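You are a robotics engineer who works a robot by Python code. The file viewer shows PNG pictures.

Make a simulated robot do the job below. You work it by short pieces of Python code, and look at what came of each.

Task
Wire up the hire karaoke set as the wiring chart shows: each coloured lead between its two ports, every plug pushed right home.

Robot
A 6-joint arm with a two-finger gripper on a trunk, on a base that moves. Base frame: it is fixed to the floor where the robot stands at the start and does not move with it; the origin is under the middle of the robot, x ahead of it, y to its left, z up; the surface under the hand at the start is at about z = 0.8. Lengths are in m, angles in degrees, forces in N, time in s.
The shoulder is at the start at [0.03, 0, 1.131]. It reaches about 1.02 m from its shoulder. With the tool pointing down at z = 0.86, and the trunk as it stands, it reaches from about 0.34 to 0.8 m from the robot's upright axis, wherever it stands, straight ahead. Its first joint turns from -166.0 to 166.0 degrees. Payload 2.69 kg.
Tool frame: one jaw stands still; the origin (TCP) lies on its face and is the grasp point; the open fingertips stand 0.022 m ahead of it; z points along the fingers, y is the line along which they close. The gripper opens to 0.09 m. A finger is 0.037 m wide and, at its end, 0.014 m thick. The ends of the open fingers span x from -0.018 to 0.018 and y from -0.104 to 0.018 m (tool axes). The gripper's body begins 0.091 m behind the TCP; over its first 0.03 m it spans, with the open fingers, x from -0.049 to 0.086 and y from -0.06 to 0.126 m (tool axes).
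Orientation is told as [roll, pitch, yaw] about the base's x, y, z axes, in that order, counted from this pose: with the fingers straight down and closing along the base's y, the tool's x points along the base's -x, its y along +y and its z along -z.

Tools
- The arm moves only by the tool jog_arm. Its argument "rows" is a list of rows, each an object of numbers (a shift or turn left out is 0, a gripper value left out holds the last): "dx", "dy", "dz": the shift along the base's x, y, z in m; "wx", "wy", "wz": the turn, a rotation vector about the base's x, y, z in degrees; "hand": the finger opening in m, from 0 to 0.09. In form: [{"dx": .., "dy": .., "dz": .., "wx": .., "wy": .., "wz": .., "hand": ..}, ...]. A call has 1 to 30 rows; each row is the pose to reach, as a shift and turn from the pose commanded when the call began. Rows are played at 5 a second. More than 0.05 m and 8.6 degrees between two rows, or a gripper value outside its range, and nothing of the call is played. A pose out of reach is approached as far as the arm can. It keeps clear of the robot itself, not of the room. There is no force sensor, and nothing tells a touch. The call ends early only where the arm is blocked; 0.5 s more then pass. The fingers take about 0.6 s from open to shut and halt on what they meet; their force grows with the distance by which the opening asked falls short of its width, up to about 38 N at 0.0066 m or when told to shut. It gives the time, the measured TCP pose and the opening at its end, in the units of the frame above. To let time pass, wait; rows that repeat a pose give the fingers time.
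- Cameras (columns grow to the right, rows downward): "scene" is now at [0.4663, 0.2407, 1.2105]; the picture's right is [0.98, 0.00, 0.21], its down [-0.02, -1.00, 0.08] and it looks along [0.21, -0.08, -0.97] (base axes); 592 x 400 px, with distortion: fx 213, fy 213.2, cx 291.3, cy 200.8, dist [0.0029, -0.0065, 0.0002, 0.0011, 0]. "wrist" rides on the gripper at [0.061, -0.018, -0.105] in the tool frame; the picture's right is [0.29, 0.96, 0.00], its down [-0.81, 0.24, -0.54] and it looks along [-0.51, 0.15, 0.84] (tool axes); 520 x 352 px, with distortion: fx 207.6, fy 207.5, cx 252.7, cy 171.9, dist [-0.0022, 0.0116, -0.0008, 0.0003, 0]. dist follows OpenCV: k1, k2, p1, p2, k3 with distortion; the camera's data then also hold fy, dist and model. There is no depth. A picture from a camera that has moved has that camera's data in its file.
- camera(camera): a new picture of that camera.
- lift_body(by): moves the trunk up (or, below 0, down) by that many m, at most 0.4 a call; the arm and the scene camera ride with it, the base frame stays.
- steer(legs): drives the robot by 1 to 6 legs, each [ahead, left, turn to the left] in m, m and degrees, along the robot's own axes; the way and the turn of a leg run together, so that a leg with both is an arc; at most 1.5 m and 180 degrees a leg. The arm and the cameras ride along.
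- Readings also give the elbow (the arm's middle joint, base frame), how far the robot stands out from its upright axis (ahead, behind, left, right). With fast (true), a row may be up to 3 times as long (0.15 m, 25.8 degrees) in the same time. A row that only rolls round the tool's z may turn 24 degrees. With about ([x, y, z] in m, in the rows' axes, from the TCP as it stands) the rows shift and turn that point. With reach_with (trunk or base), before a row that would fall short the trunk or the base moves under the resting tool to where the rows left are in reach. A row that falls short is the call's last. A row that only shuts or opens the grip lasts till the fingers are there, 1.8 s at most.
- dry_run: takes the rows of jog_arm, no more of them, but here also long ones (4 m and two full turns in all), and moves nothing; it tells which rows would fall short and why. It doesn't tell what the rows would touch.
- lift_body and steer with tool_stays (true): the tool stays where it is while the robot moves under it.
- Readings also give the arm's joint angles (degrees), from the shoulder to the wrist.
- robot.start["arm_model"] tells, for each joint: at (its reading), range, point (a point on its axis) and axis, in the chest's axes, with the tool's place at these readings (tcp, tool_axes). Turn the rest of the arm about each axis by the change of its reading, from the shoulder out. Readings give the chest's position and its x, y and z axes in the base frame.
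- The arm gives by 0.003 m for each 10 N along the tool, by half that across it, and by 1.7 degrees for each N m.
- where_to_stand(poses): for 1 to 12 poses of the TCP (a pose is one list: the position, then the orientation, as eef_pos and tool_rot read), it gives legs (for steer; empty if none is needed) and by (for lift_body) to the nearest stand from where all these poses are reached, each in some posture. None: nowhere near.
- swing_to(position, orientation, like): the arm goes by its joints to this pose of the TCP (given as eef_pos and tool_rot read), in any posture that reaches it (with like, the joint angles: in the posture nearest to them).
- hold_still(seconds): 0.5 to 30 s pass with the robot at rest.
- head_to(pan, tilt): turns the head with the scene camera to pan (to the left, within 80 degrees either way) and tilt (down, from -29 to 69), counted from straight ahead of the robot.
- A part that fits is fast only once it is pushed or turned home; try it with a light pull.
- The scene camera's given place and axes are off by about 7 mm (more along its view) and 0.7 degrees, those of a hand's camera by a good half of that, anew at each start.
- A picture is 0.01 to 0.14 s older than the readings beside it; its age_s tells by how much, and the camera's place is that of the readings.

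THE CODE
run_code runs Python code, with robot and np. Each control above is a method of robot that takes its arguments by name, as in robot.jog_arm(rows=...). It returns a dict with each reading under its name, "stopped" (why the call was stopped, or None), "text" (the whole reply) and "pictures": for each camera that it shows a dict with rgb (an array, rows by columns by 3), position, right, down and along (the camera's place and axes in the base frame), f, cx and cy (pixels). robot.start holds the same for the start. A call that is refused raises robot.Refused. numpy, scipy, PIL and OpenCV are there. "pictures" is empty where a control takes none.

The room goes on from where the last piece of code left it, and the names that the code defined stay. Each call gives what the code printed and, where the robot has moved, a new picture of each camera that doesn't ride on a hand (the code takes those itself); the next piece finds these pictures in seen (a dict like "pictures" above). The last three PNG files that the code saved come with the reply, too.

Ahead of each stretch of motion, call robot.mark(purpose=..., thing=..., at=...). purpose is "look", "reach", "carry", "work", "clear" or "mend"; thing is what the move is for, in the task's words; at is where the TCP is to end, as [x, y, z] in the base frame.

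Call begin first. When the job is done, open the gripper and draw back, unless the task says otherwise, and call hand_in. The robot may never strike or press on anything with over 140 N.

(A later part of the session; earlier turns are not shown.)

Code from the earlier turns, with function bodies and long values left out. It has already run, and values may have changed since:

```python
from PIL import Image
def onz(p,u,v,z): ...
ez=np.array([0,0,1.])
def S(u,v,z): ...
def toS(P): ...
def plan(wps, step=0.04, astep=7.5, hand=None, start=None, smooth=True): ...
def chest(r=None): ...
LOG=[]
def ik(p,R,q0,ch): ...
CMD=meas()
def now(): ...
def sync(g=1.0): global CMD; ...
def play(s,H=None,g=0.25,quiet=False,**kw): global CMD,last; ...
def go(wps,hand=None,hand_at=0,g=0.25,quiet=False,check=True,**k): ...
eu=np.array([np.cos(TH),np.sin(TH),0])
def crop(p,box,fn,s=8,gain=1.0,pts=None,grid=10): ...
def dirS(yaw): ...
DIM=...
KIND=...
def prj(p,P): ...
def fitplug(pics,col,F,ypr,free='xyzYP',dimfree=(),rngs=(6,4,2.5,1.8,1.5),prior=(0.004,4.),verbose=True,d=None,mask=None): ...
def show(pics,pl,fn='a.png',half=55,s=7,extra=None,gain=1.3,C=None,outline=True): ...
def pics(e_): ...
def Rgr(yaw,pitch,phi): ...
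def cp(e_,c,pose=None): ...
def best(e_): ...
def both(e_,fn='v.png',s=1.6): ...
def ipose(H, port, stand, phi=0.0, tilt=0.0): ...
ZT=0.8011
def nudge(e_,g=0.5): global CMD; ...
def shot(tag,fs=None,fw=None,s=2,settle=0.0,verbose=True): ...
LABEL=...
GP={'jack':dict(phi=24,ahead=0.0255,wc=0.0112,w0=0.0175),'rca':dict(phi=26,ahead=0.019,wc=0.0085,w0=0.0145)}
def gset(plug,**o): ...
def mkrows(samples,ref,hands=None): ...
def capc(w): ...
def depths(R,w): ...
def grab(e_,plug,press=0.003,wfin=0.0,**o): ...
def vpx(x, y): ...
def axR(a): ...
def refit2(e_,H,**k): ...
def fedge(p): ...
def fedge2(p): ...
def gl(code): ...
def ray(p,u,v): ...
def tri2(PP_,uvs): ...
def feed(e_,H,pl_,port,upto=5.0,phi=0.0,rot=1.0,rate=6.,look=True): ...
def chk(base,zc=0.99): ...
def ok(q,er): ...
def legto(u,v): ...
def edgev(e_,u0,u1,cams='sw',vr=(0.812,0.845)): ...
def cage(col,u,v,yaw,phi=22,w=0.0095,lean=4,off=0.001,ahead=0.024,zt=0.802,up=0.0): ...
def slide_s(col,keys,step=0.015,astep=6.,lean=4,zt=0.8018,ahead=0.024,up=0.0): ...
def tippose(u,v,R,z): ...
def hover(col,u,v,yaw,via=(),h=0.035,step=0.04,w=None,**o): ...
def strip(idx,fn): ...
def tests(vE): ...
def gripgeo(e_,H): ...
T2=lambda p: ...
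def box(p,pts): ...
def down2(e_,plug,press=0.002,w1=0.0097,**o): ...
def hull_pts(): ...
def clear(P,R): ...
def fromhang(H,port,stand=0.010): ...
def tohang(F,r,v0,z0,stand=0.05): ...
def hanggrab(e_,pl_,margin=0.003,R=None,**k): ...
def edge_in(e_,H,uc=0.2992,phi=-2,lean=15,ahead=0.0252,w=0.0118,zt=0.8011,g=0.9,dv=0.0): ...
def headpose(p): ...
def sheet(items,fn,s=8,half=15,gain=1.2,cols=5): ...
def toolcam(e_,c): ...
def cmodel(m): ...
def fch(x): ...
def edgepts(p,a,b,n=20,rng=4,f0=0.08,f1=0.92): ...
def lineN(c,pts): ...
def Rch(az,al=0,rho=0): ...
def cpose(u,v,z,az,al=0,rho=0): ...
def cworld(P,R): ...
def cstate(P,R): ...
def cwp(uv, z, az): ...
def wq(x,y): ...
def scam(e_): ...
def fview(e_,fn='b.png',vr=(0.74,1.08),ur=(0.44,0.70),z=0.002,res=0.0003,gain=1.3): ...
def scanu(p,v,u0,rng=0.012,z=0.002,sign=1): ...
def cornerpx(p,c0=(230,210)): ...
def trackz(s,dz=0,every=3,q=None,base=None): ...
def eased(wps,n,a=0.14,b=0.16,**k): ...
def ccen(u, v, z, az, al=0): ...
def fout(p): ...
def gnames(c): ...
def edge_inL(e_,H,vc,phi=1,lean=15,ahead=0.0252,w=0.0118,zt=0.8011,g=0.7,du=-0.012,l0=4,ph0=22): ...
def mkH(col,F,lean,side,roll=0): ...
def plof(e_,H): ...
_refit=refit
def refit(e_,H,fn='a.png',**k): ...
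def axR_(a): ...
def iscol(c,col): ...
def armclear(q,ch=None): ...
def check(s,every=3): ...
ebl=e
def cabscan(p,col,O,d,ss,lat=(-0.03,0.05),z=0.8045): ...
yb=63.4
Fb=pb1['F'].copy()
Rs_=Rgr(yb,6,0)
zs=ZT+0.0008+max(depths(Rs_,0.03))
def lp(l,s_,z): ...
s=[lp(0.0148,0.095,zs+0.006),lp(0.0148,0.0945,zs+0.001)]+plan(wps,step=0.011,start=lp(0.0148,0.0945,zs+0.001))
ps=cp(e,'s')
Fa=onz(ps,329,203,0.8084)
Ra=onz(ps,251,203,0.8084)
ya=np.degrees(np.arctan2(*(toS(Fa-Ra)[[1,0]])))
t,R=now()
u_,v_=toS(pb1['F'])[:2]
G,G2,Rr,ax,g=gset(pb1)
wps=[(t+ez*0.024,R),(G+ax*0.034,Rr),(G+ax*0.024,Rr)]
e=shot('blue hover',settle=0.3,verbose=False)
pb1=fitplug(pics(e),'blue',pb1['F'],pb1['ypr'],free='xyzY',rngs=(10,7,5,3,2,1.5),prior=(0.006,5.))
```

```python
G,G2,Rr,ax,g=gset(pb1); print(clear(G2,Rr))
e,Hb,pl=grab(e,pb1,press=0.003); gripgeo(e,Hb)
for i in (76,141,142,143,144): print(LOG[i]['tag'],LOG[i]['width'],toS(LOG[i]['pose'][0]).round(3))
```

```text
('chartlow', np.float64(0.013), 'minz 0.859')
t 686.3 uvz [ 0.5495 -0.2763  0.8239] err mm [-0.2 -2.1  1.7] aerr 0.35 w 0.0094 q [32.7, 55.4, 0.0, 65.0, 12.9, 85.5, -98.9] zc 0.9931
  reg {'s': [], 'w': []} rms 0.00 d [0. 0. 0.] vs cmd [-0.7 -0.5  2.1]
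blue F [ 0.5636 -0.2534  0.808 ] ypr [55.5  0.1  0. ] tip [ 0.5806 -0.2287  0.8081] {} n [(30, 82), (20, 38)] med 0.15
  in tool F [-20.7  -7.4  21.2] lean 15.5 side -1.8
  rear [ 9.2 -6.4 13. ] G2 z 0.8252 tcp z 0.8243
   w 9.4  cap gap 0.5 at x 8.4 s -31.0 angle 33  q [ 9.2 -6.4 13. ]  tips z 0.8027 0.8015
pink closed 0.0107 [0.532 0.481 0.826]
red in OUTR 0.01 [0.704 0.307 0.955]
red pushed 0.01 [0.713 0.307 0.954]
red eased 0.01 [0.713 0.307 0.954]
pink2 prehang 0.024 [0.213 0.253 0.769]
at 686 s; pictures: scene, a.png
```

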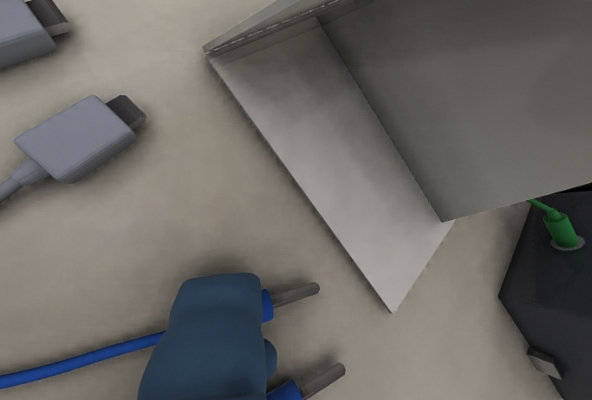

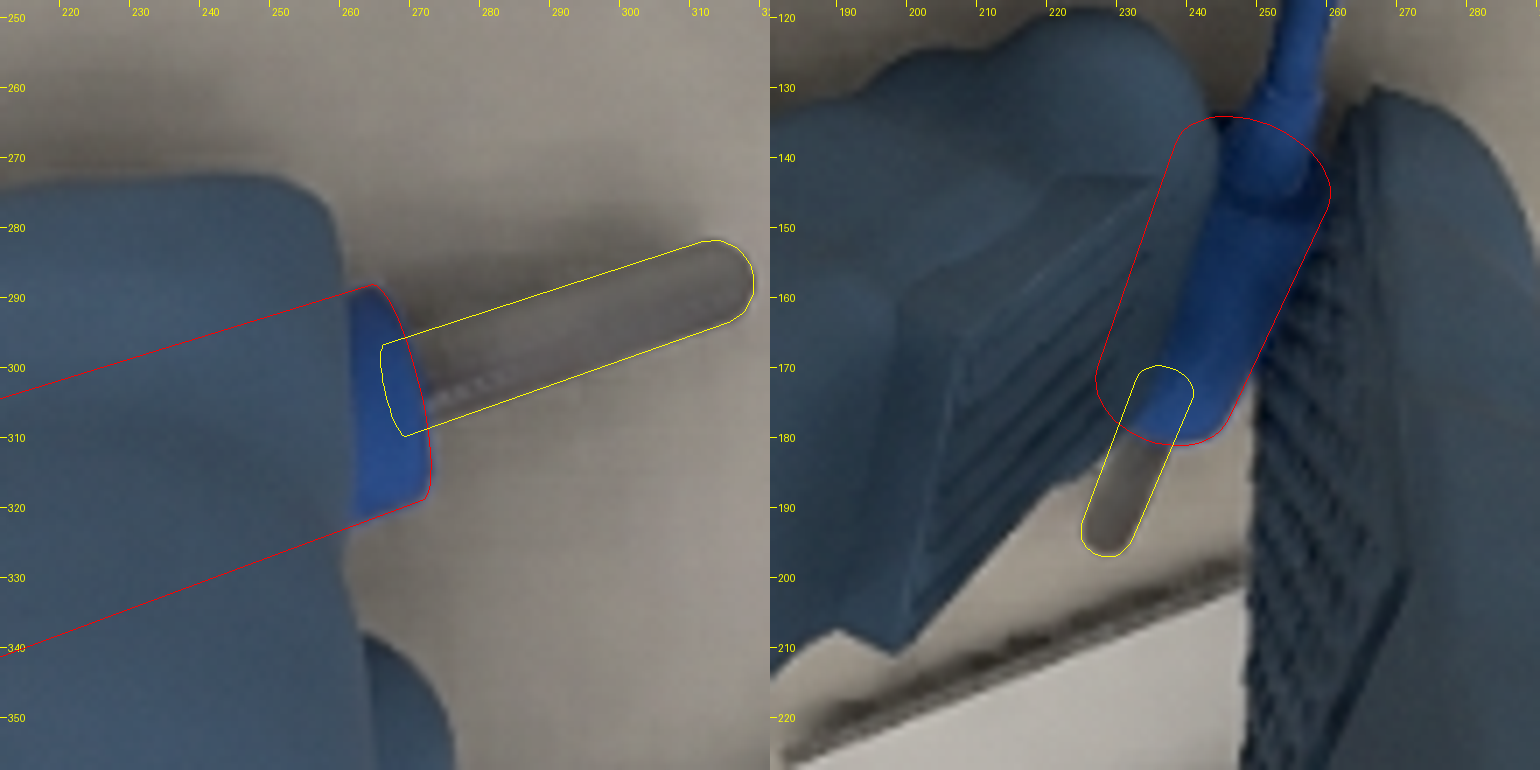

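```python
ebc=e
for i,q in enumerate(LOG):
    if any(q['tag'].startswith(c) for c in ('pink closed','black closed','green closed','pink1 high','pink pre MIC1','black pre MIC2','pink pushed')):
        col=q['tag'].split()[0].rstrip('12'); print(i,q['tag'],q['width'])
        try:
            Hq,pq=_refit(q,dict(Hb,col=col),fn=None,rngs=(5,3,2,1.5),prior=(0.003,3.),verbose=False); gripgeo(q,Hq)
        except Exception as ex: print(ex)
```

```text
29 green closed 0.0088
  in tool F [-20.6  -7.2  22.7] lean 15.3 side -1.8
   w 8.8  cap gap 1.3 at x 8.4 s -31.0 angle 38  q [ 9.2 -6.2 14.5]  tips z 0.8031 0.8031
76 pink closed 0.0107
  in tool F [-20.2  -6.9  20.4] lean 14.0 side -1.2
   w 10.7  cap gap 1.5 at x 9.4 s -31.0 angle 29  q [ 9.8 -6.3 12.8]  tips z 0.8034 0.8015
77 pink1 high 0.0107
  in tool F [-20.3  -6.9  20.4] lean 13.6 side -0.7
   w 10.7  cap gap 1.4 at x 9.4 s -31.0 angle 30  q [ 9.8 -6.5 13.1]  tips z 1.2290 1.2472
78 pink1 high2 0.0107
  in tool F [-20.3  -7.   20.4] lean 14.2 side -0.9
   w 10.7  cap gap 1.3 at x 9.4 s -31.0 angle 29  q [ 9.8 -6.5 12.8]  tips z 1.3826 1.3965
80 pink1 high3 0.0107
  in tool F [-20.2  -7.   20.3] lean 13.7 side -0.8
   w 10.7  cap gap 1.4 at x 9.4 s -31.0 angle 29  q [ 9.9 -6.5 13. ]  tips z 1.3702 1.3806
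81 pink pre MIC1 0.0101
  in tool F [-20.1  -7.2  20.5] lean 13.6 side -1.5
   w 10.1  cap gap 1.2 at x 9.4 s -31.0 angle 32  q [10.  -6.4 13.2]  tips z 0.8393 0.8483
83 pink pushed 0.0101
  in tool F [-20.6  -6.8  19.5] lean 9.2 side -0.8
   w 10.1  cap gap 2.0 at x 9.4 s -31.0 angle 36  q [10.  -6.4 14.6]  tips z 0.8396 0.8486
84 pink pushed2 0.0101
  in tool F [-20.   -6.6  19.5] lean 11.7 side 0.0
   w 10.1  cap gap 0.9 at x 9.4 s -31.0 angle 32  q [10.3 -6.7 13.2]  tips z 0.8396 0.8486
88 black closed 0.0104
  in tool F [-21.4  -7.5  21.7] lean 15.2 side -1.6
   w 10.4  cap gap 1.4 at x 7.4 s -31.0 angle 33  q [ 8.5 -6.7 13.6]  tips z 0.8026 0.8007
90 black pre MIC2 0.0098
  in tool F [-21.4  -7.7  21.6] lean 14.6 side -1.7
   w 9.8  cap gap 1.0 at x 7.4 s -31.0 angle 35  q [ 8.6 -6.8 13.8]  tips z 0.8401 0.8490
148 pink pushed 0.0132
  in tool F [-22.8  -5.2  20.3] lean 8.3 side 5.5
   w 13.2  cap gap 3.3 at x 6.4 s -31.0 angle 35  q [ 7.7 -8.1 15.9]  tips z 1.0214 1.0272
at 686 s; pictures: none, as the robot has not moved
```

```python
robot.mark(purpose='carry',thing='blue lead, draw it out of the grey loop',at=S(0.455,-0.37,1.40).tolist())
nudge(ebc,0.7); t,R=now()
play([(t+S(-0.001,-0.002,0.004),R),(t+S(-0.003,-0.006,0.014),R),(t+S(-0.005,-0.01,0.025),R)],g=0)
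e=shot('blue lifted',verbose=False); Hb,pl=refit(e,Hb,rngs=(3,2,1.5),prior=(0.003,2.)); gripgeo(e,Hb)
wps=[(S(0.51,-0.33,0.90),Rgr(57,10,13)),(S(0.46,-0.37,0.96),Rgr(57,3,0))]; check(plan(wps,step=0.025))
```

```text
t 687.3 uvz [ 0.5448 -0.2847  0.8468] err mm [ 0.6 -0.1 -1.9] aerr 0.16 w 0.0101 q [33.5, 54.2, 0.0, 63.5, 12.3, 88.1, -98.8] zc 0.9931
blue F [ 0.5599 -0.263   0.831 ] ypr [55.4 -0.2  0. ] tip [ 0.5769 -0.2384  0.8309] {} n [(31, 106), (25, 38)] med 0.15
  in tool F [-20.7  -7.4  21.1] lean 15.5 side -1.9
   w 10.1  cap gap 1.0 at x 8.4 s -31.0 angle 30  q [ 9.2 -6.4 12.8]  tips z 0.8257 0.8240
9 rows; hand ('chartlow', np.float64(0.029)) arm axis ('chart', np.float64(0.134)) q min [  34.   31.    0.   64.    3.   66. -108.] max [ 41.  53.   0.  83.  11.  87. -99.] max step 3.0
at 687 s; pictures: scene, a.png
```

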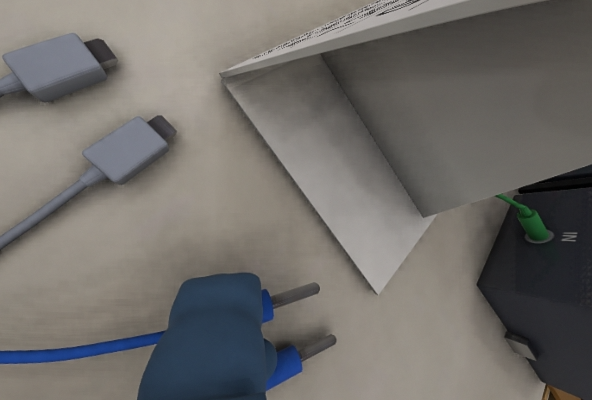

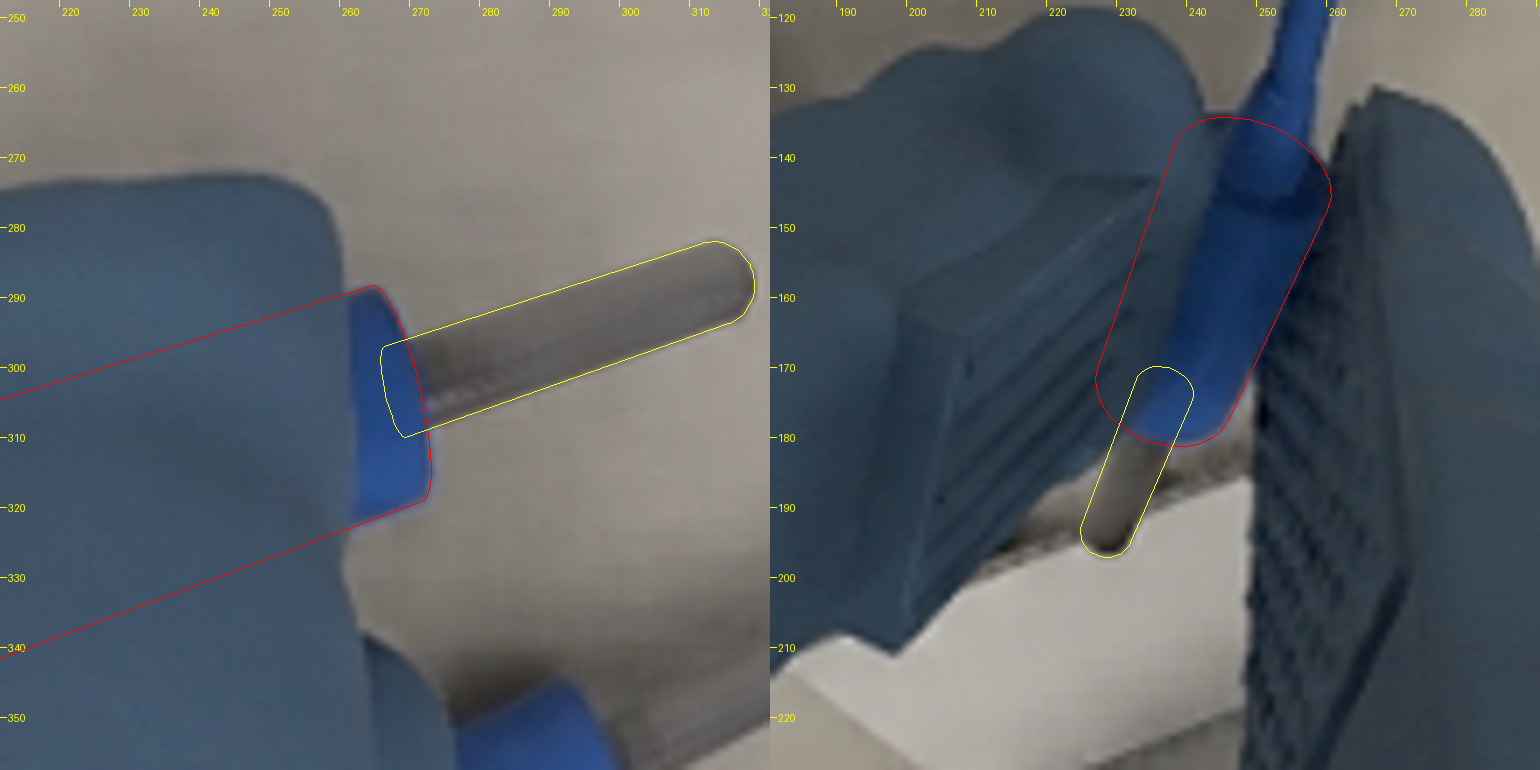

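```python
wps=[(S(0.52,-0.31,0.94),Rgr(57,10,11)),(S(0.46,-0.37,1.04),Rgr(57,3,-2))]; check(plan(wps,step=0.025))
go(wps,step=0.025,g=0.5)
e=shot('blue up1',settle=0.3,verbose=False); both(e,'v.png')
```

```text
11 rows; hand ('chartlow', np.float64(0.025)) arm axis ('chart', np.float64(0.132)) q min [  34.   27.    0.   65.    4.   74. -107.] max [ 41.  52.   0.  77.  12.  87. -99.] max step 4.0
t 690.2 uvz [ 0.4598 -0.3699  1.0386] err mm [-0.2  0.1 -1.4] aerr 0.55 w 0.0101 q [41.3, 27.0, 0.0, 77.9, 3.2, 73.6, -107.2] zc 0.9927
at 690 s; pictures: scene, v.png
```

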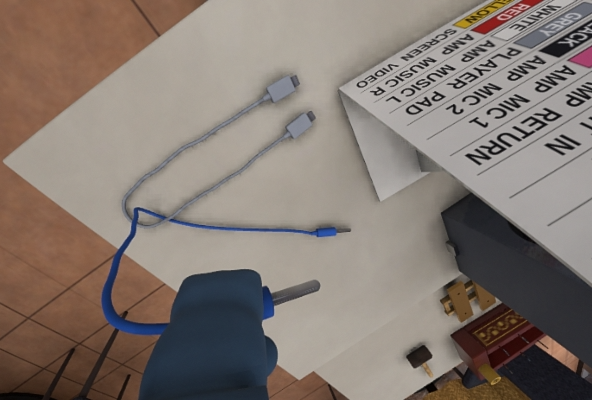

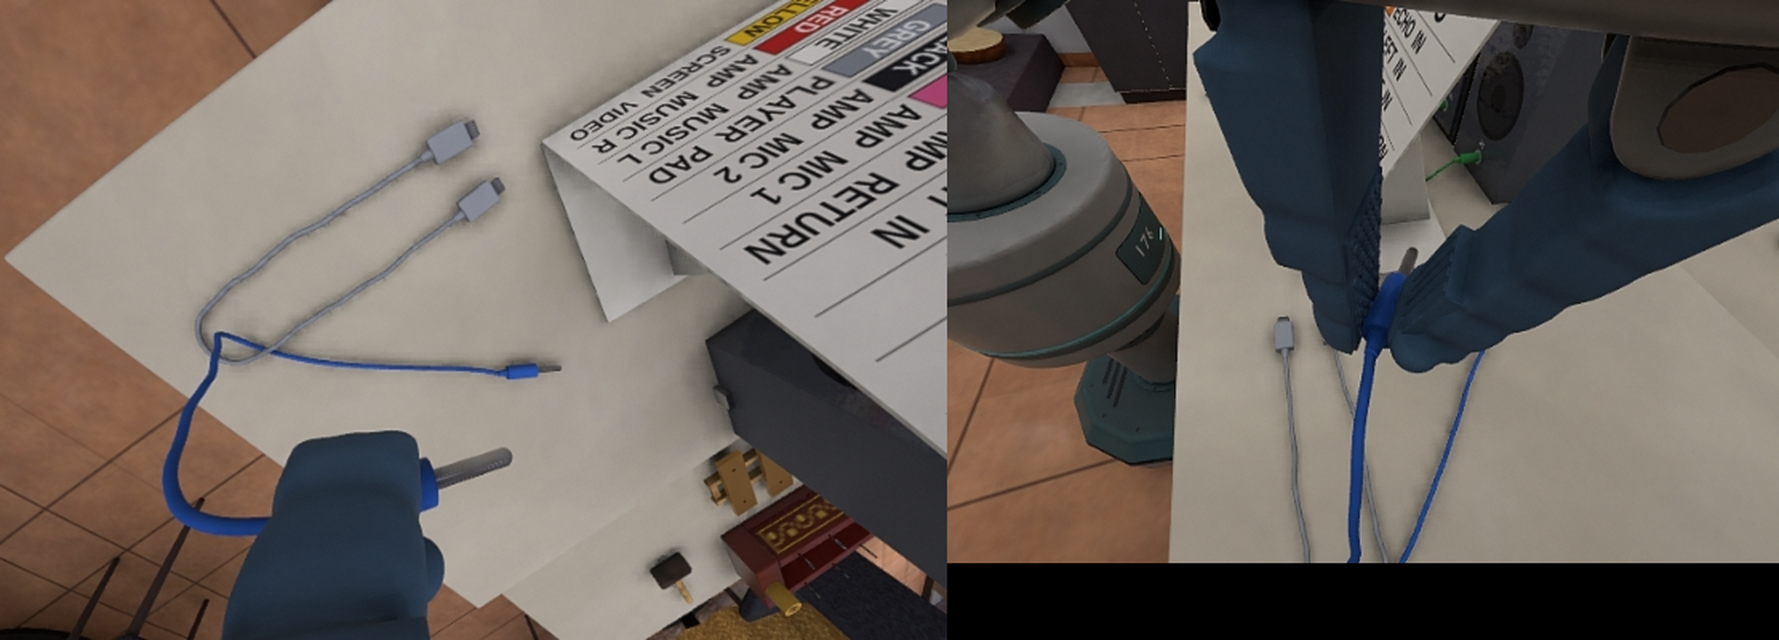

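```python
go([(S(0.395,-0.345,1.08),Rgr(57,3,-2))],step=0.025,g=0.5)
last=robot.lift_body(by=0.18); sync(1.0)
e=shot('blue up2',settle=0.3,verbose=False); both(e,'v.png'); print(toS(e['pose'][0]))
def zoom(e_,P,half=45,s=9,fn='a.png',gain=1.0,cams='sw'):
    ims=[]
    for c in cams:
        p=cp(e_,c); q=prj(p,P)[0]; ims.append(crop(p,(int(q[0])-half,int(q[1])-half,int(q[0])+half,int(q[1])+half),None,s,gain))
    I=Image.new('RGB',(sum(i.width for i in ims),ims[0].height)); x=0
    for i in ims: I.paste(i,(x,0)); x+=i.width
    I.save(fn)
zoom(e,S(0.44,-0.38,0.81),half=60,s=7)
```

```text
t 691.9 uvz [ 0.3943 -0.345   1.0788] err mm [-0.7  0.  -1.2] aerr 0.25 w 0.0101 q [45.2, 17.6, 0.0, 86.0, 3.7, 75.6, -111.2] zc 0.9927
[ 0.3951 -0.345   1.2582]
at 695 s; pictures: scene, v.png, a.png
```

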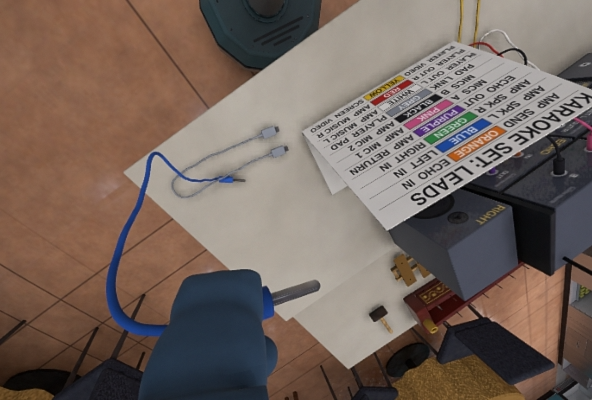

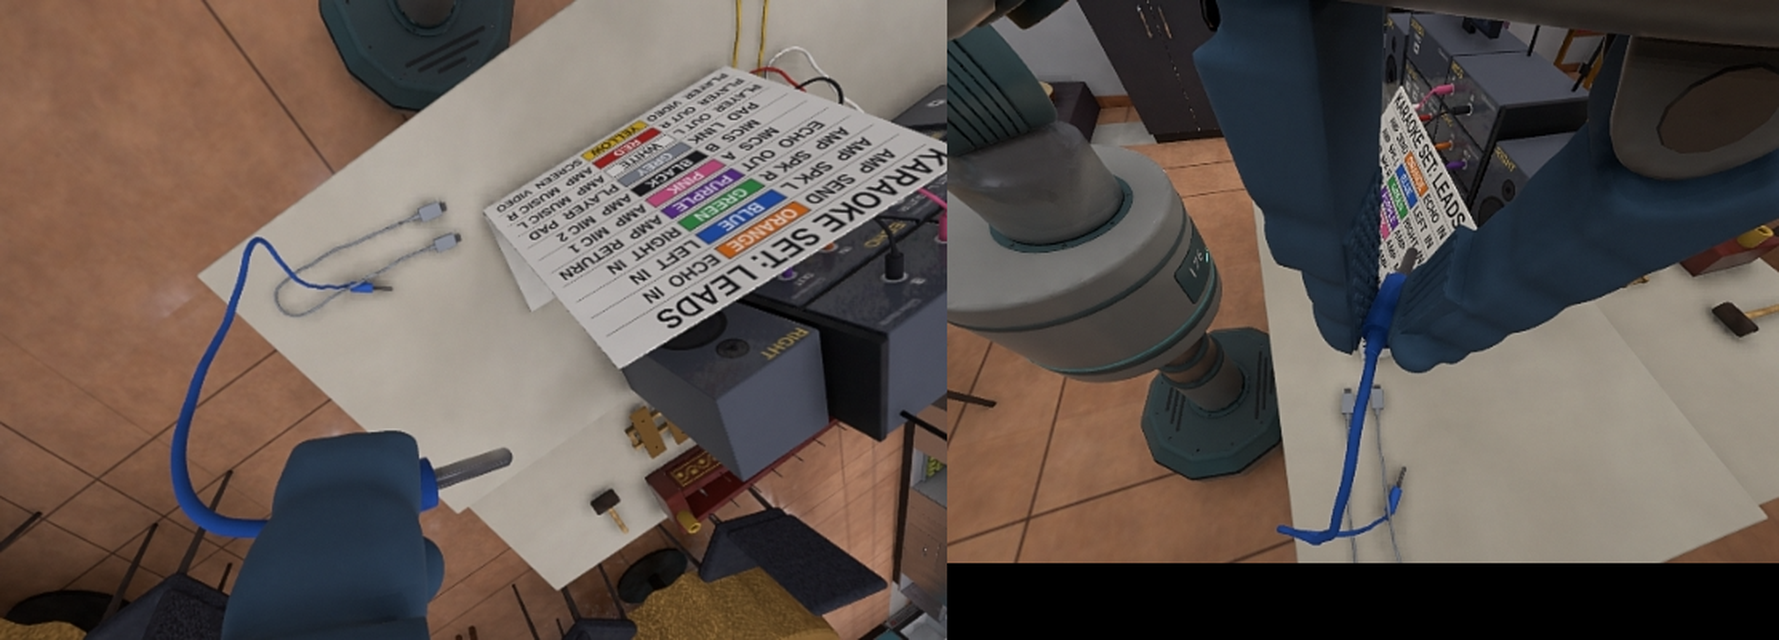

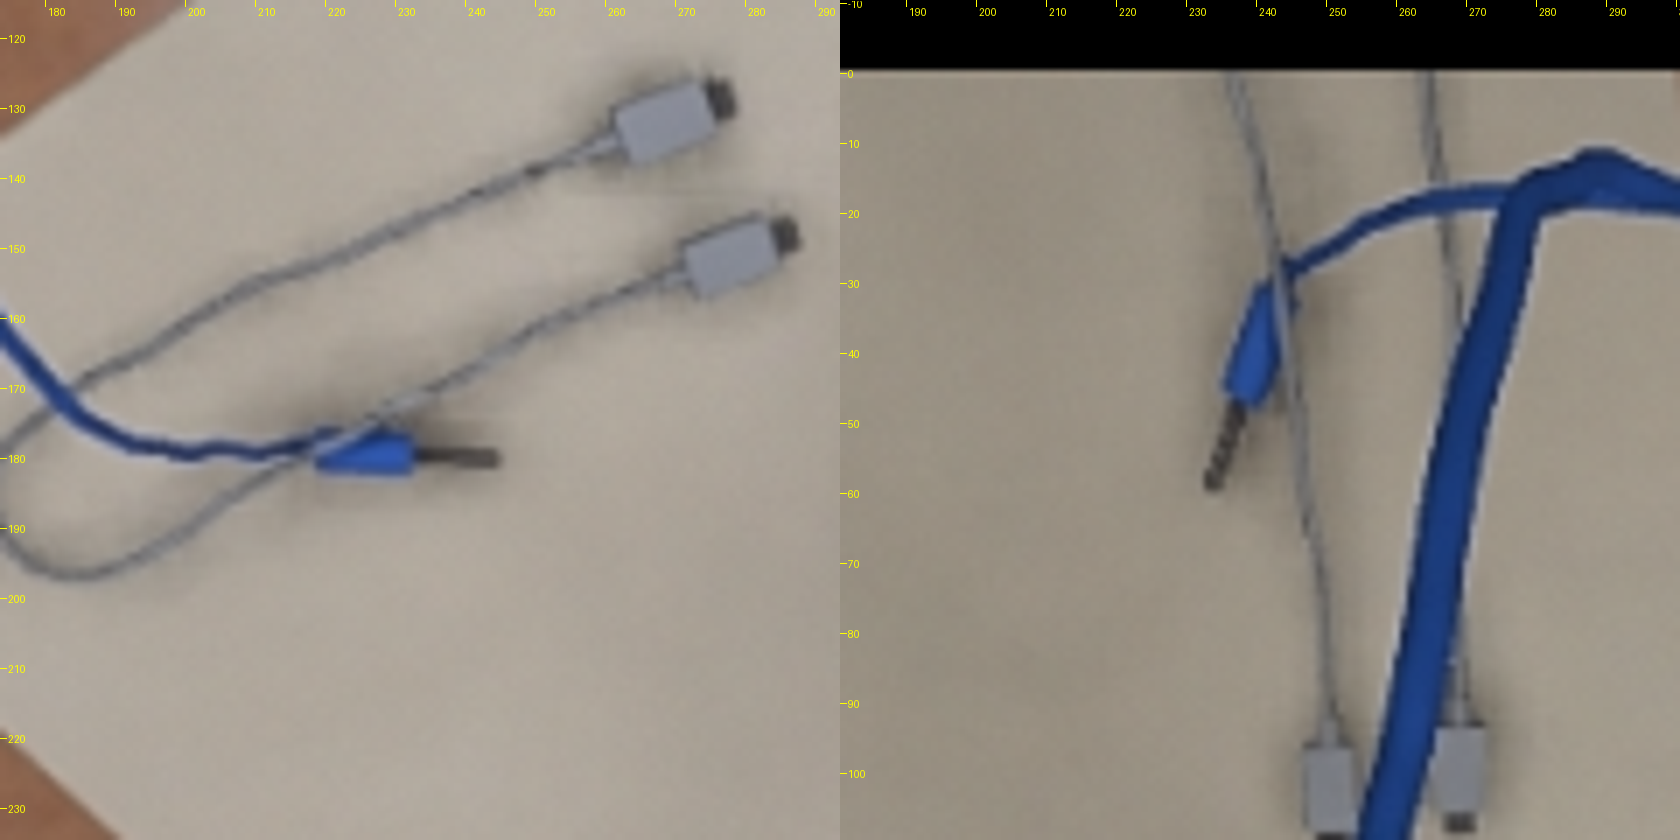

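```python
t,R=now()
go([(t+S(-0.03,0,0.045),R)],step=0.014,g=0.5,check=False)
e=shot('blue up3',settle=0.4,verbose=False); zoom(e,S(0.44,-0.39,0.81),half=45,s=9)
```

```text
t 697.5 uvz [ 0.3653 -0.3443  1.3037] err mm [0.3 0.6 0.5] aerr 0.00 w 0.0101 q [47.8, 14.4, 0.0, 83.6, 3.7, 81.3, -113.4] zc 1.173
at 698 s; pictures: scene, a.png
```

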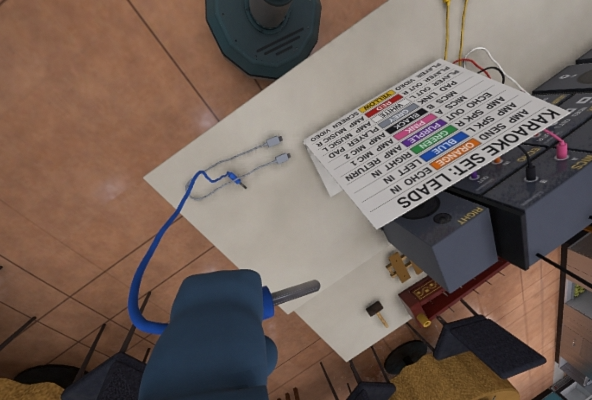

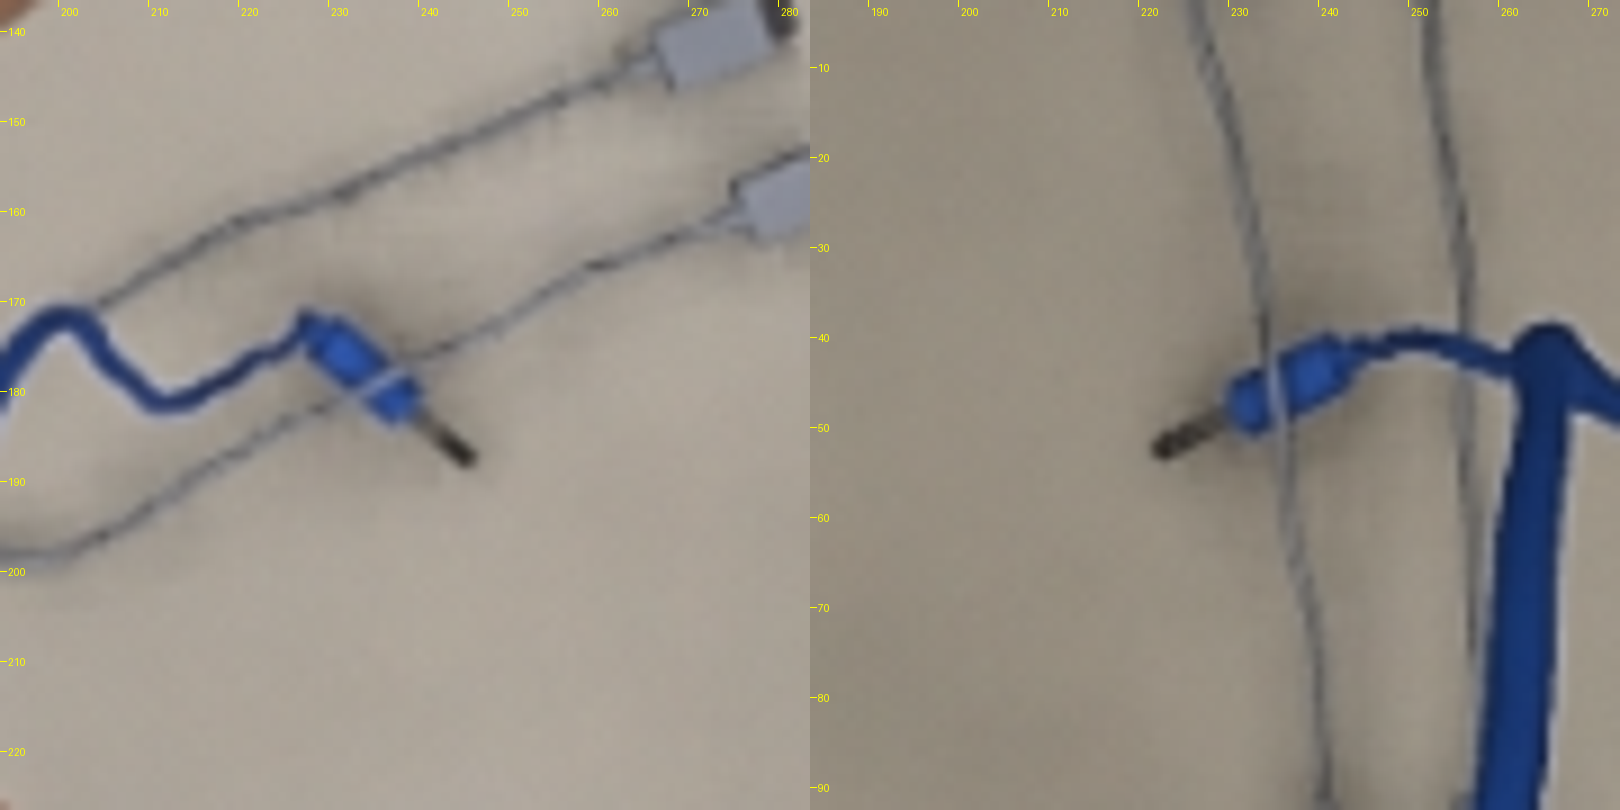

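```python
last=robot.lift_body(by=0.17); sync(1.0)
e=shot('blue up4',settle=0.4,verbose=False); both(e,'v.png'); zoom(e,S(0.42,-0.39,0.81),half=45,s=9); print(toS(e['pose'][0]),last['chest position'])
```

```text
[ 0.3649 -0.3447  1.4736] [0.0228, 0.0834, 1.3405]
at 702 s; pictures: scene, v.png, a.png
```

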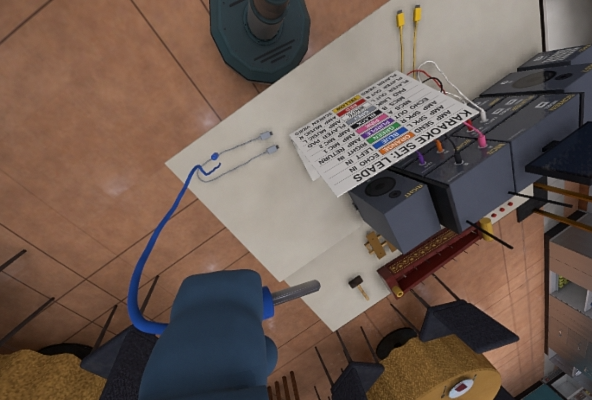

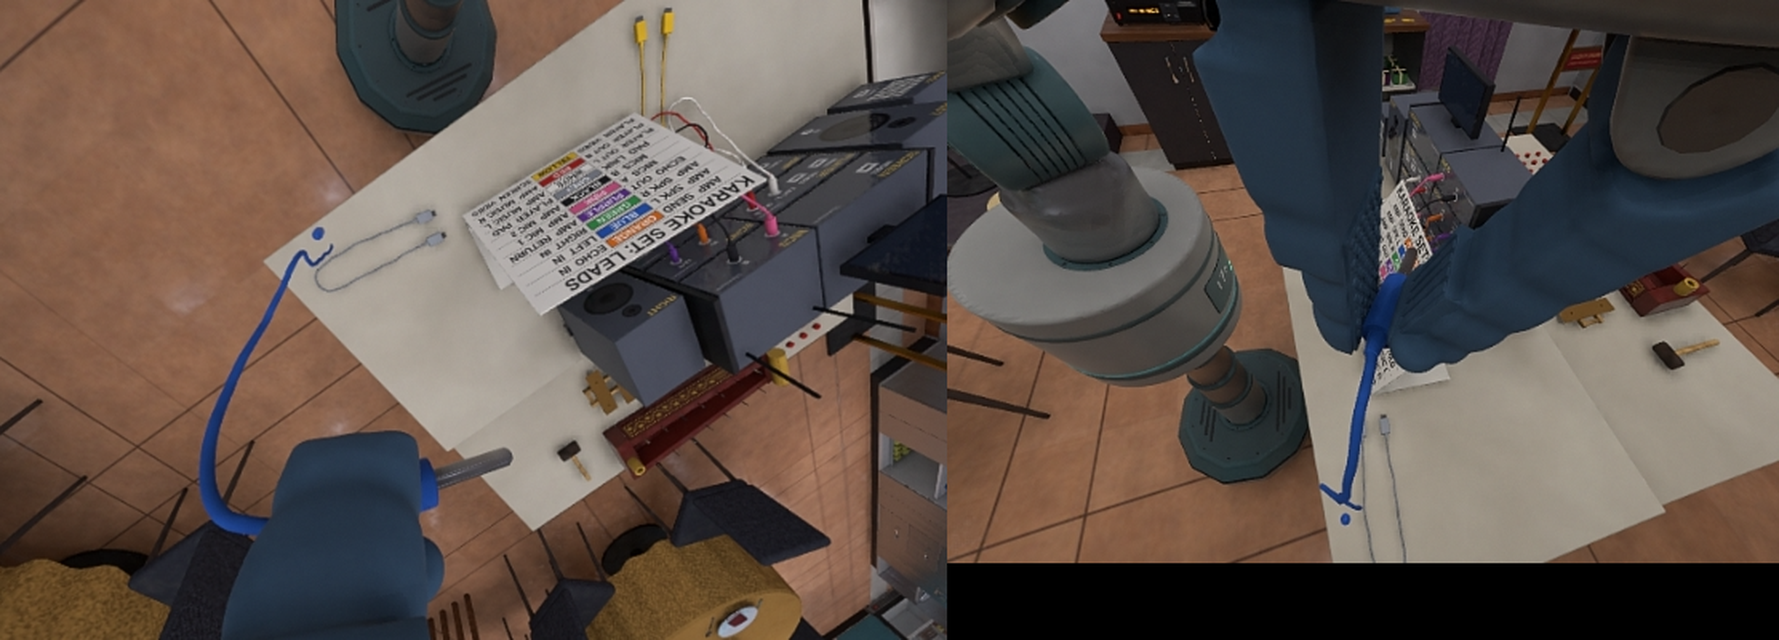

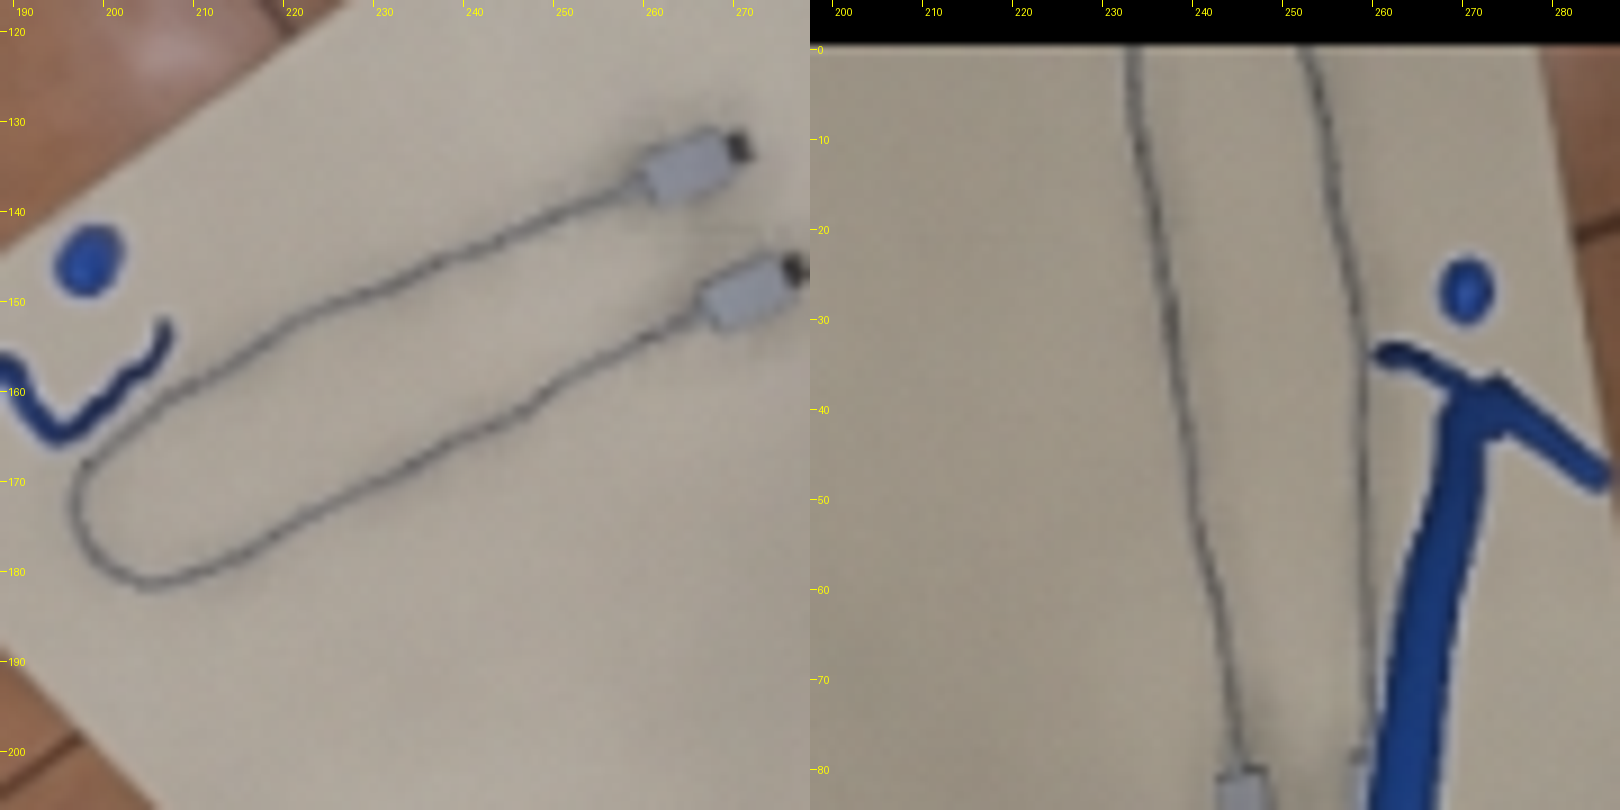

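```python
import inspect
print(DIM); print(GP); print(KIND); print(LABEL)
e=shot('blue held high'); both(e)
```

```text
{'jack': {'L': 0.031, 'r': 0.0073, 'T': 0.03, 't': 0.0031}, 'rca': {'L': 0.031, 'r': 0.0056, 'T': 0.0136, 't': 0.0016}, 'hdmi': {'L': 0.03, 'r': 0.0093, 'h': 0.0058, 'T': 0.0087, 't': 0.0068, 'k': 0.0027}, 'usb': {'L': 0.032, 'r': 0.01, 'h': 0.006, 'T': 0.011, 't': 0.006, 'k': 0.0022}}
{'jack': {'phi': 24, 'ahead': 0.0255, 'wc': 0.0112, 'w0': 0.0175, 'lean': 16}, 'rca': {'phi': 20, 'ahead': 0.026, 'wc': 0.0085, 'w0': 0.0145, 'lean': 7}}
{'green': 'jack', 'blue': 'jack', 'pink': 'jack', 'black': 'jack', 'purple': 'rca', 'orange': 'rca', 'red': 'rca', 'white': 'rca', 'yellow': 'hdmi', 'grey': 'usb'}
{'SPKR': 'AMP SPK R', 'RET': 'AMP RETURN', 'SEND': 'AMP SEND', 'MIC2': 'AMP MIC 2', 'MIC1': 'AMP MIC 1', 'MUSR': 'AMP MUSIC R', 'MUSL': 'AMP MUSIC L', 'SPKL': 'AMP SPK L', 'RIN': 'RIGHT IN', 'LIN': 'LEFT IN', 'EOUT': 'ECHO OUT', 'EIN': 'ECHO IN', 'OUTR': 'PLAYER OUT R', 'OUTL': 'PLAYER OUT L', 'PVID': 'PLAYER VIDEO', 'PPAD': 'PLAYER PAD', 'MICB': 'MICS B', 'MICA': 'MICS A', 'SVID': 'SCREEN VIDEO', 'LINK': 'PAD LINK'}
  reg {'s': ['PVID', 'PPAD', 'SVID', 'LINK'], 'w': ['PVID', 'PPAD']} rms 0.16 d [-0.4  0.2 -0. ] vs cmd [-0.2  0.4  0.4]
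at 706 s; pictures: v.png
```

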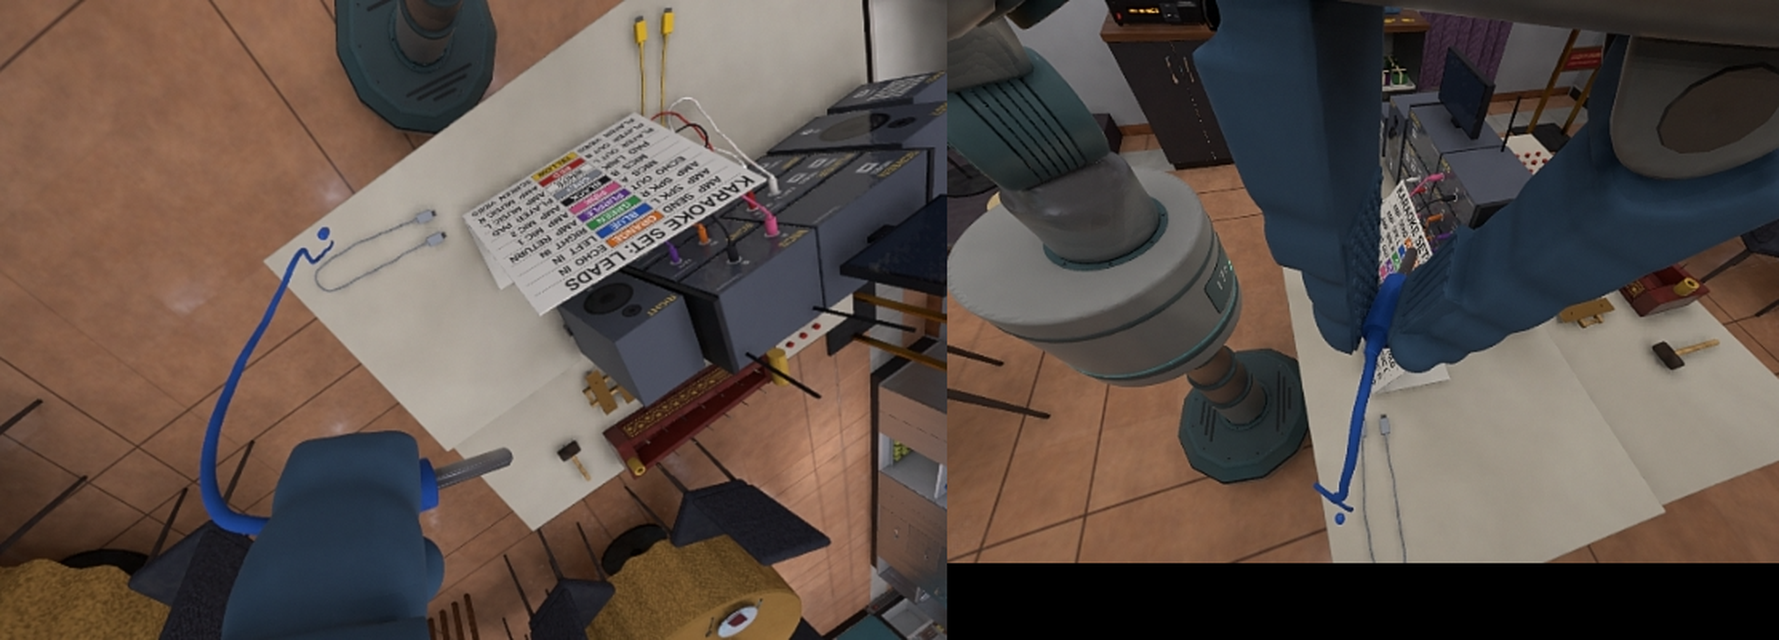

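```python
print(last['joint angles'],last['chest position'],toS(CMD[0]))
wps=[(S(0.42,-0.15,1.48),Rgr(35,3,0)),(S(0.45,0.10,1.48),Rgr(15,3,0)),(S(0.43,0.35,1.48),Rgr(5,3,0)),(S(0.33,0.53,1.47),Rgr(0,5,0)),(S(0.29,0.55,1.40),Rgr(0,8,0)),(S(0.29,0.55,1.28),Rgr(0,10,0))]
s=plan(wps,step=0.03); check(s)
q=np.array(last['joint angles'],float); ch=chest()
for i,(p,R) in enumerate(s):
    q,er=ik(p,R,q,ch)
    if i%3==0: print(i,toS(p).round(3),q.round(0),round(er,4))
ss=[s[int(i)] for i in np.linspace(0,len(s)-1,30)]
print(robot.dry_run(rows=mkrows(ss,CMD))['text'])
```

```text
[47.8, 14.4, 0.0, 83.5, 3.7, 81.5, -113.4] [0.0228, 0.0834, 1.3405] [ 0.3649 -0.3447  1.4736]
39 rows; hand ('chart', np.float64(0.467)) arm axis ('chartlow', np.float64(0.563)) q min [ -76.   -6.    0.   85.  -12.   51. -110.] max [ 46.  22.   0. 107.   3.  81.  76.] max step 7.0
0 [ 0.369 -0.329  1.474] [  46.   13.    0.   85.    3.   81. -110.] 0.0
3 [ 0.393 -0.244  1.477] [ 37.   6.   0.  94.   3.  79. -91.] 0.0
6 [ 0.417 -0.158  1.48 ] [ 27.   1.   0.  99.   3.  79. -71.] 0.0
9 [ 0.43 -0.07  1.48] [ 15.  -4.   0. 104.   2.  77. -52.] 0.0
12 [0.44  0.018 1.48 ] [  1.  -6.   0. 106.   1.  77. -31.] 0.0
15 [0.449 0.106 1.48 ] [-12.  -5.   0. 106.   0.  76. -11.] 0.0
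18 [0.442 0.194 1.48 ] [-26.  -4.   0. 104.  -0.  76.   6.] 0.0
21 [0.435 0.283 1.48 ] [-38.   0.   0. 100.  -1.  77.  22.] 0.0
24 [0.419 0.369 1.479] [-48.   5.   0.  94.  -2.  78.  36.] 0.0
27 [0.376 0.446 1.475] [-59.   9.   0.  91.  -3.  78.  49.] 0.0
30 [0.333 0.521 1.467] [-69.  14.   0.  85.  -5.  78.  61.] 0.0
33 [0.294 0.548 1.4  ] [-75.  16.   0.  94.  -8.  68.  70.] 0.0
36 [0.29  0.55  1.313] [-76.  20.   0. 102. -11.  55.  74.] 0.0
every row is in reach
at 710 s; pictures: scene
```

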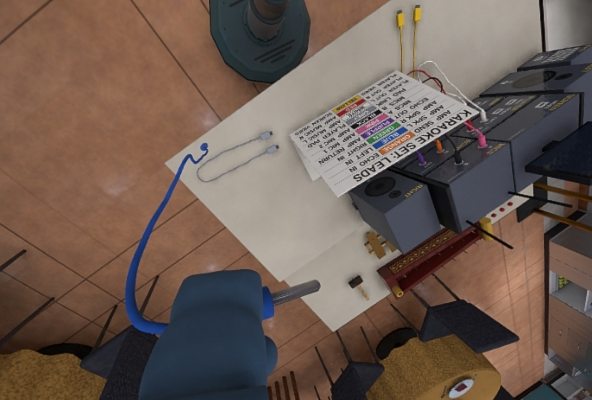

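```python
wps=[(S(0.41,-0.15,1.48),Rgr(35,3,0)),(S(0.43,0.10,1.485),Rgr(15,3,0)),(S(0.41,0.35,1.485),Rgr(5,3,0)),(S(0.33,0.49,1.48),Rgr(0,5,0)),(S(0.285,0.53,1.46),Rgr(0,8,0))]
s=eased(wps,30,a=0.2,b=0.25); check(s)
robot.mark(purpose='carry',thing='blue lead to AMP SPK L',at=ipose(Hb,'SPKL',0.011)[0].tolist())
play(s,g=0)
e=shot('blue over edge',settle=0.5); both(e)
```

```text
30 rows; hand ('chart', np.float64(0.479)) arm axis ('chartlow', np.float64(0.563)) q min [ -75.   -8.    0.   84.   -8.   76. -111.] max [ 47.  14.   0. 108.   3.  81.  69.] max step 10.0
t 716.9 uvz [0.2851 0.5295 1.4593] err mm [ 0.1 -0.5 -0.7] aerr 0.41 w 0.0101 q [-74.9, 10.5, 0.0, 91.1, -7.4, 75.5, 68.4] zc 1.342
  reg {'s': ['SPKL', 'LIN', 'PVID', 'PPAD', 'SVID', 'LINK'], 'w': []} rms 0.04 d [-0.2  0.1  0.3] vs cmd [ 0.6 -0.2 -0.7]
at 718 s; pictures: scene, v.png
```

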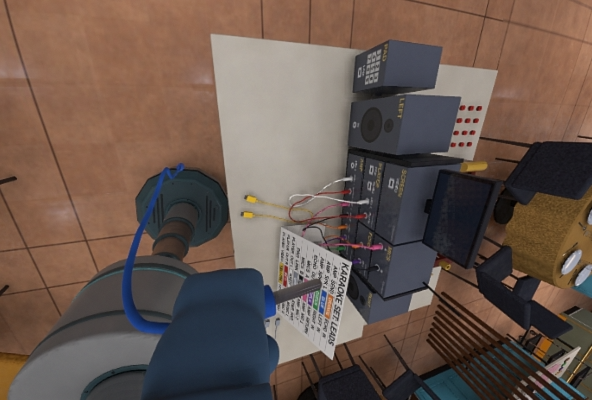

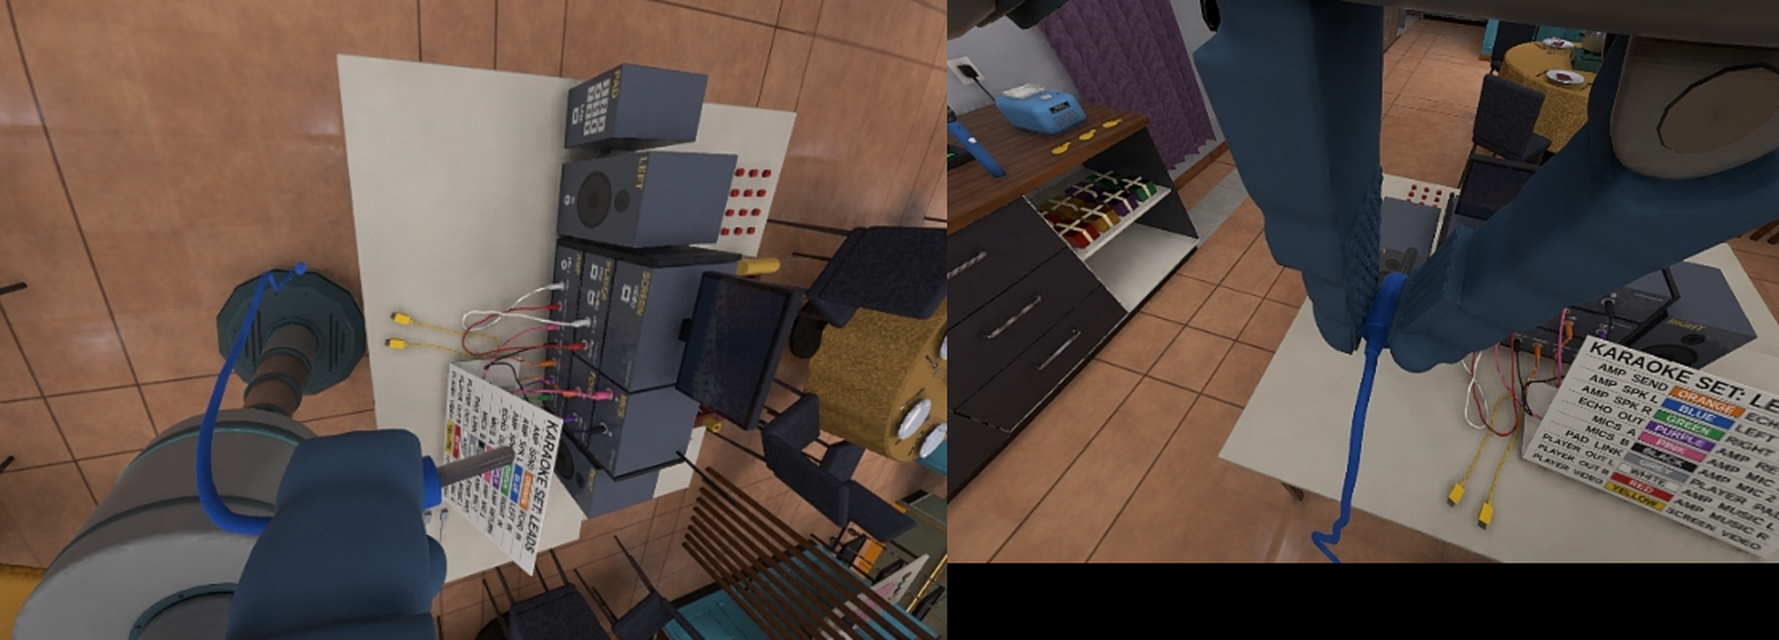

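```python
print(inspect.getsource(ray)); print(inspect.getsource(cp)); 
import cv2
def bluetip(e_):
    im=e_['s']['rgb'].astype(int); m=(im[...,2]>im[...,0]+60)&(im[...,2]>im[...,1]+40); m[230:]=False; m[:,260:]=False
    ys,xs=np.nonzero(m); i=np.argmax(xs-ys*0.6); return xs[i],ys[i]
for k in range(6):
    e_=shot('swing',verbose=False); x,y=bluetip(e_); p=cp(e_,'s'); 
    d=ray(p,(x,y)) 
    print(x,y,d)
```

```text
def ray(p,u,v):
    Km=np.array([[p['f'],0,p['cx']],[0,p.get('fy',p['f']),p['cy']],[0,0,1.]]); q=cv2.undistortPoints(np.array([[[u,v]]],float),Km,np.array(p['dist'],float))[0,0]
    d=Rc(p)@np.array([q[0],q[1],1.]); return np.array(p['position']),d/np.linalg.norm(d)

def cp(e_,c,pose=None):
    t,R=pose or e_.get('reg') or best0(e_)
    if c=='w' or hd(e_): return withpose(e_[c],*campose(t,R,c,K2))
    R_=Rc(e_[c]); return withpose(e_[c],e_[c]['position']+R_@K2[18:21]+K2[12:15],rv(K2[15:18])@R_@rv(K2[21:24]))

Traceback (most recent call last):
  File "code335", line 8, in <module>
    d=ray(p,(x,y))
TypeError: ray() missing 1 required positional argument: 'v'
at 722 s; pictures: none, as the robot has not moved
```

```python
for k in range(7):
    e_=shot('swing',verbose=False); x,y=bluetip(e_); p=cp(e_,'s'); o,d=ray(p,x,y); P=o+d*(0.86-o[2])/d[2]
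    print(x,y,toS(P).round(3))
```

```text
192 162 [0.209 0.499 0.86 ]
195 159 [0.218 0.507 0.86 ]
195 161 [0.217 0.501 0.86 ]
194 160 [0.215 0.504 0.86 ]
194 160 [0.215 0.504 0.86 ]
194 160 [0.215 0.504 0.86 ]
195 161 [0.217 0.501 0.86 ]
at 727 s; pictures: none, as the robot has not moved
```

```python
robot.mark(purpose='carry',thing='blue lead to AMP SPK L',at=ipose(Hb,'SPKL',0.011)[0].tolist())
last=robot.lift_body(by=-0.31); sync(1.0); print(last['stopped'],toS(CMD[0]),last['chest position'],last['joint angles'])
P,R=ipose(Hb,'SPKL',0.011); print(toS(P))
via=[(S(0.42,0.52,1.06),Rgr(0,15,2)),(S(0.585,0.485,0.925),R)]
s=plan(via+[(P-eu*0.025+S(0,0,0.004),R),(P,R)],step=0.03); check(s)
Pin,_=ipose(Hb,'SPKL',-0.03); print(clear(Pin,R))
```

```text
None [0.285  0.5287 1.1484] [0.0213, 0.0867, 1.0324] [-75.0, 10.6, 0.0, 91.2, -7.4, 75.3, 68.4]
[0.6774 0.4633 0.863 ]
18 rows; hand ('spkL', np.float64(0.04)) arm axis ('stack', np.float64(0.13)) q min [-73.  11.   0.  72. -14.  43.  40.] max [-43.  50.   0.  95.  -8.  73.  67.] max step 4.0
('spkL', np.float64(0.0), 'minz 0.913')
at 731 s; pictures: scene
```

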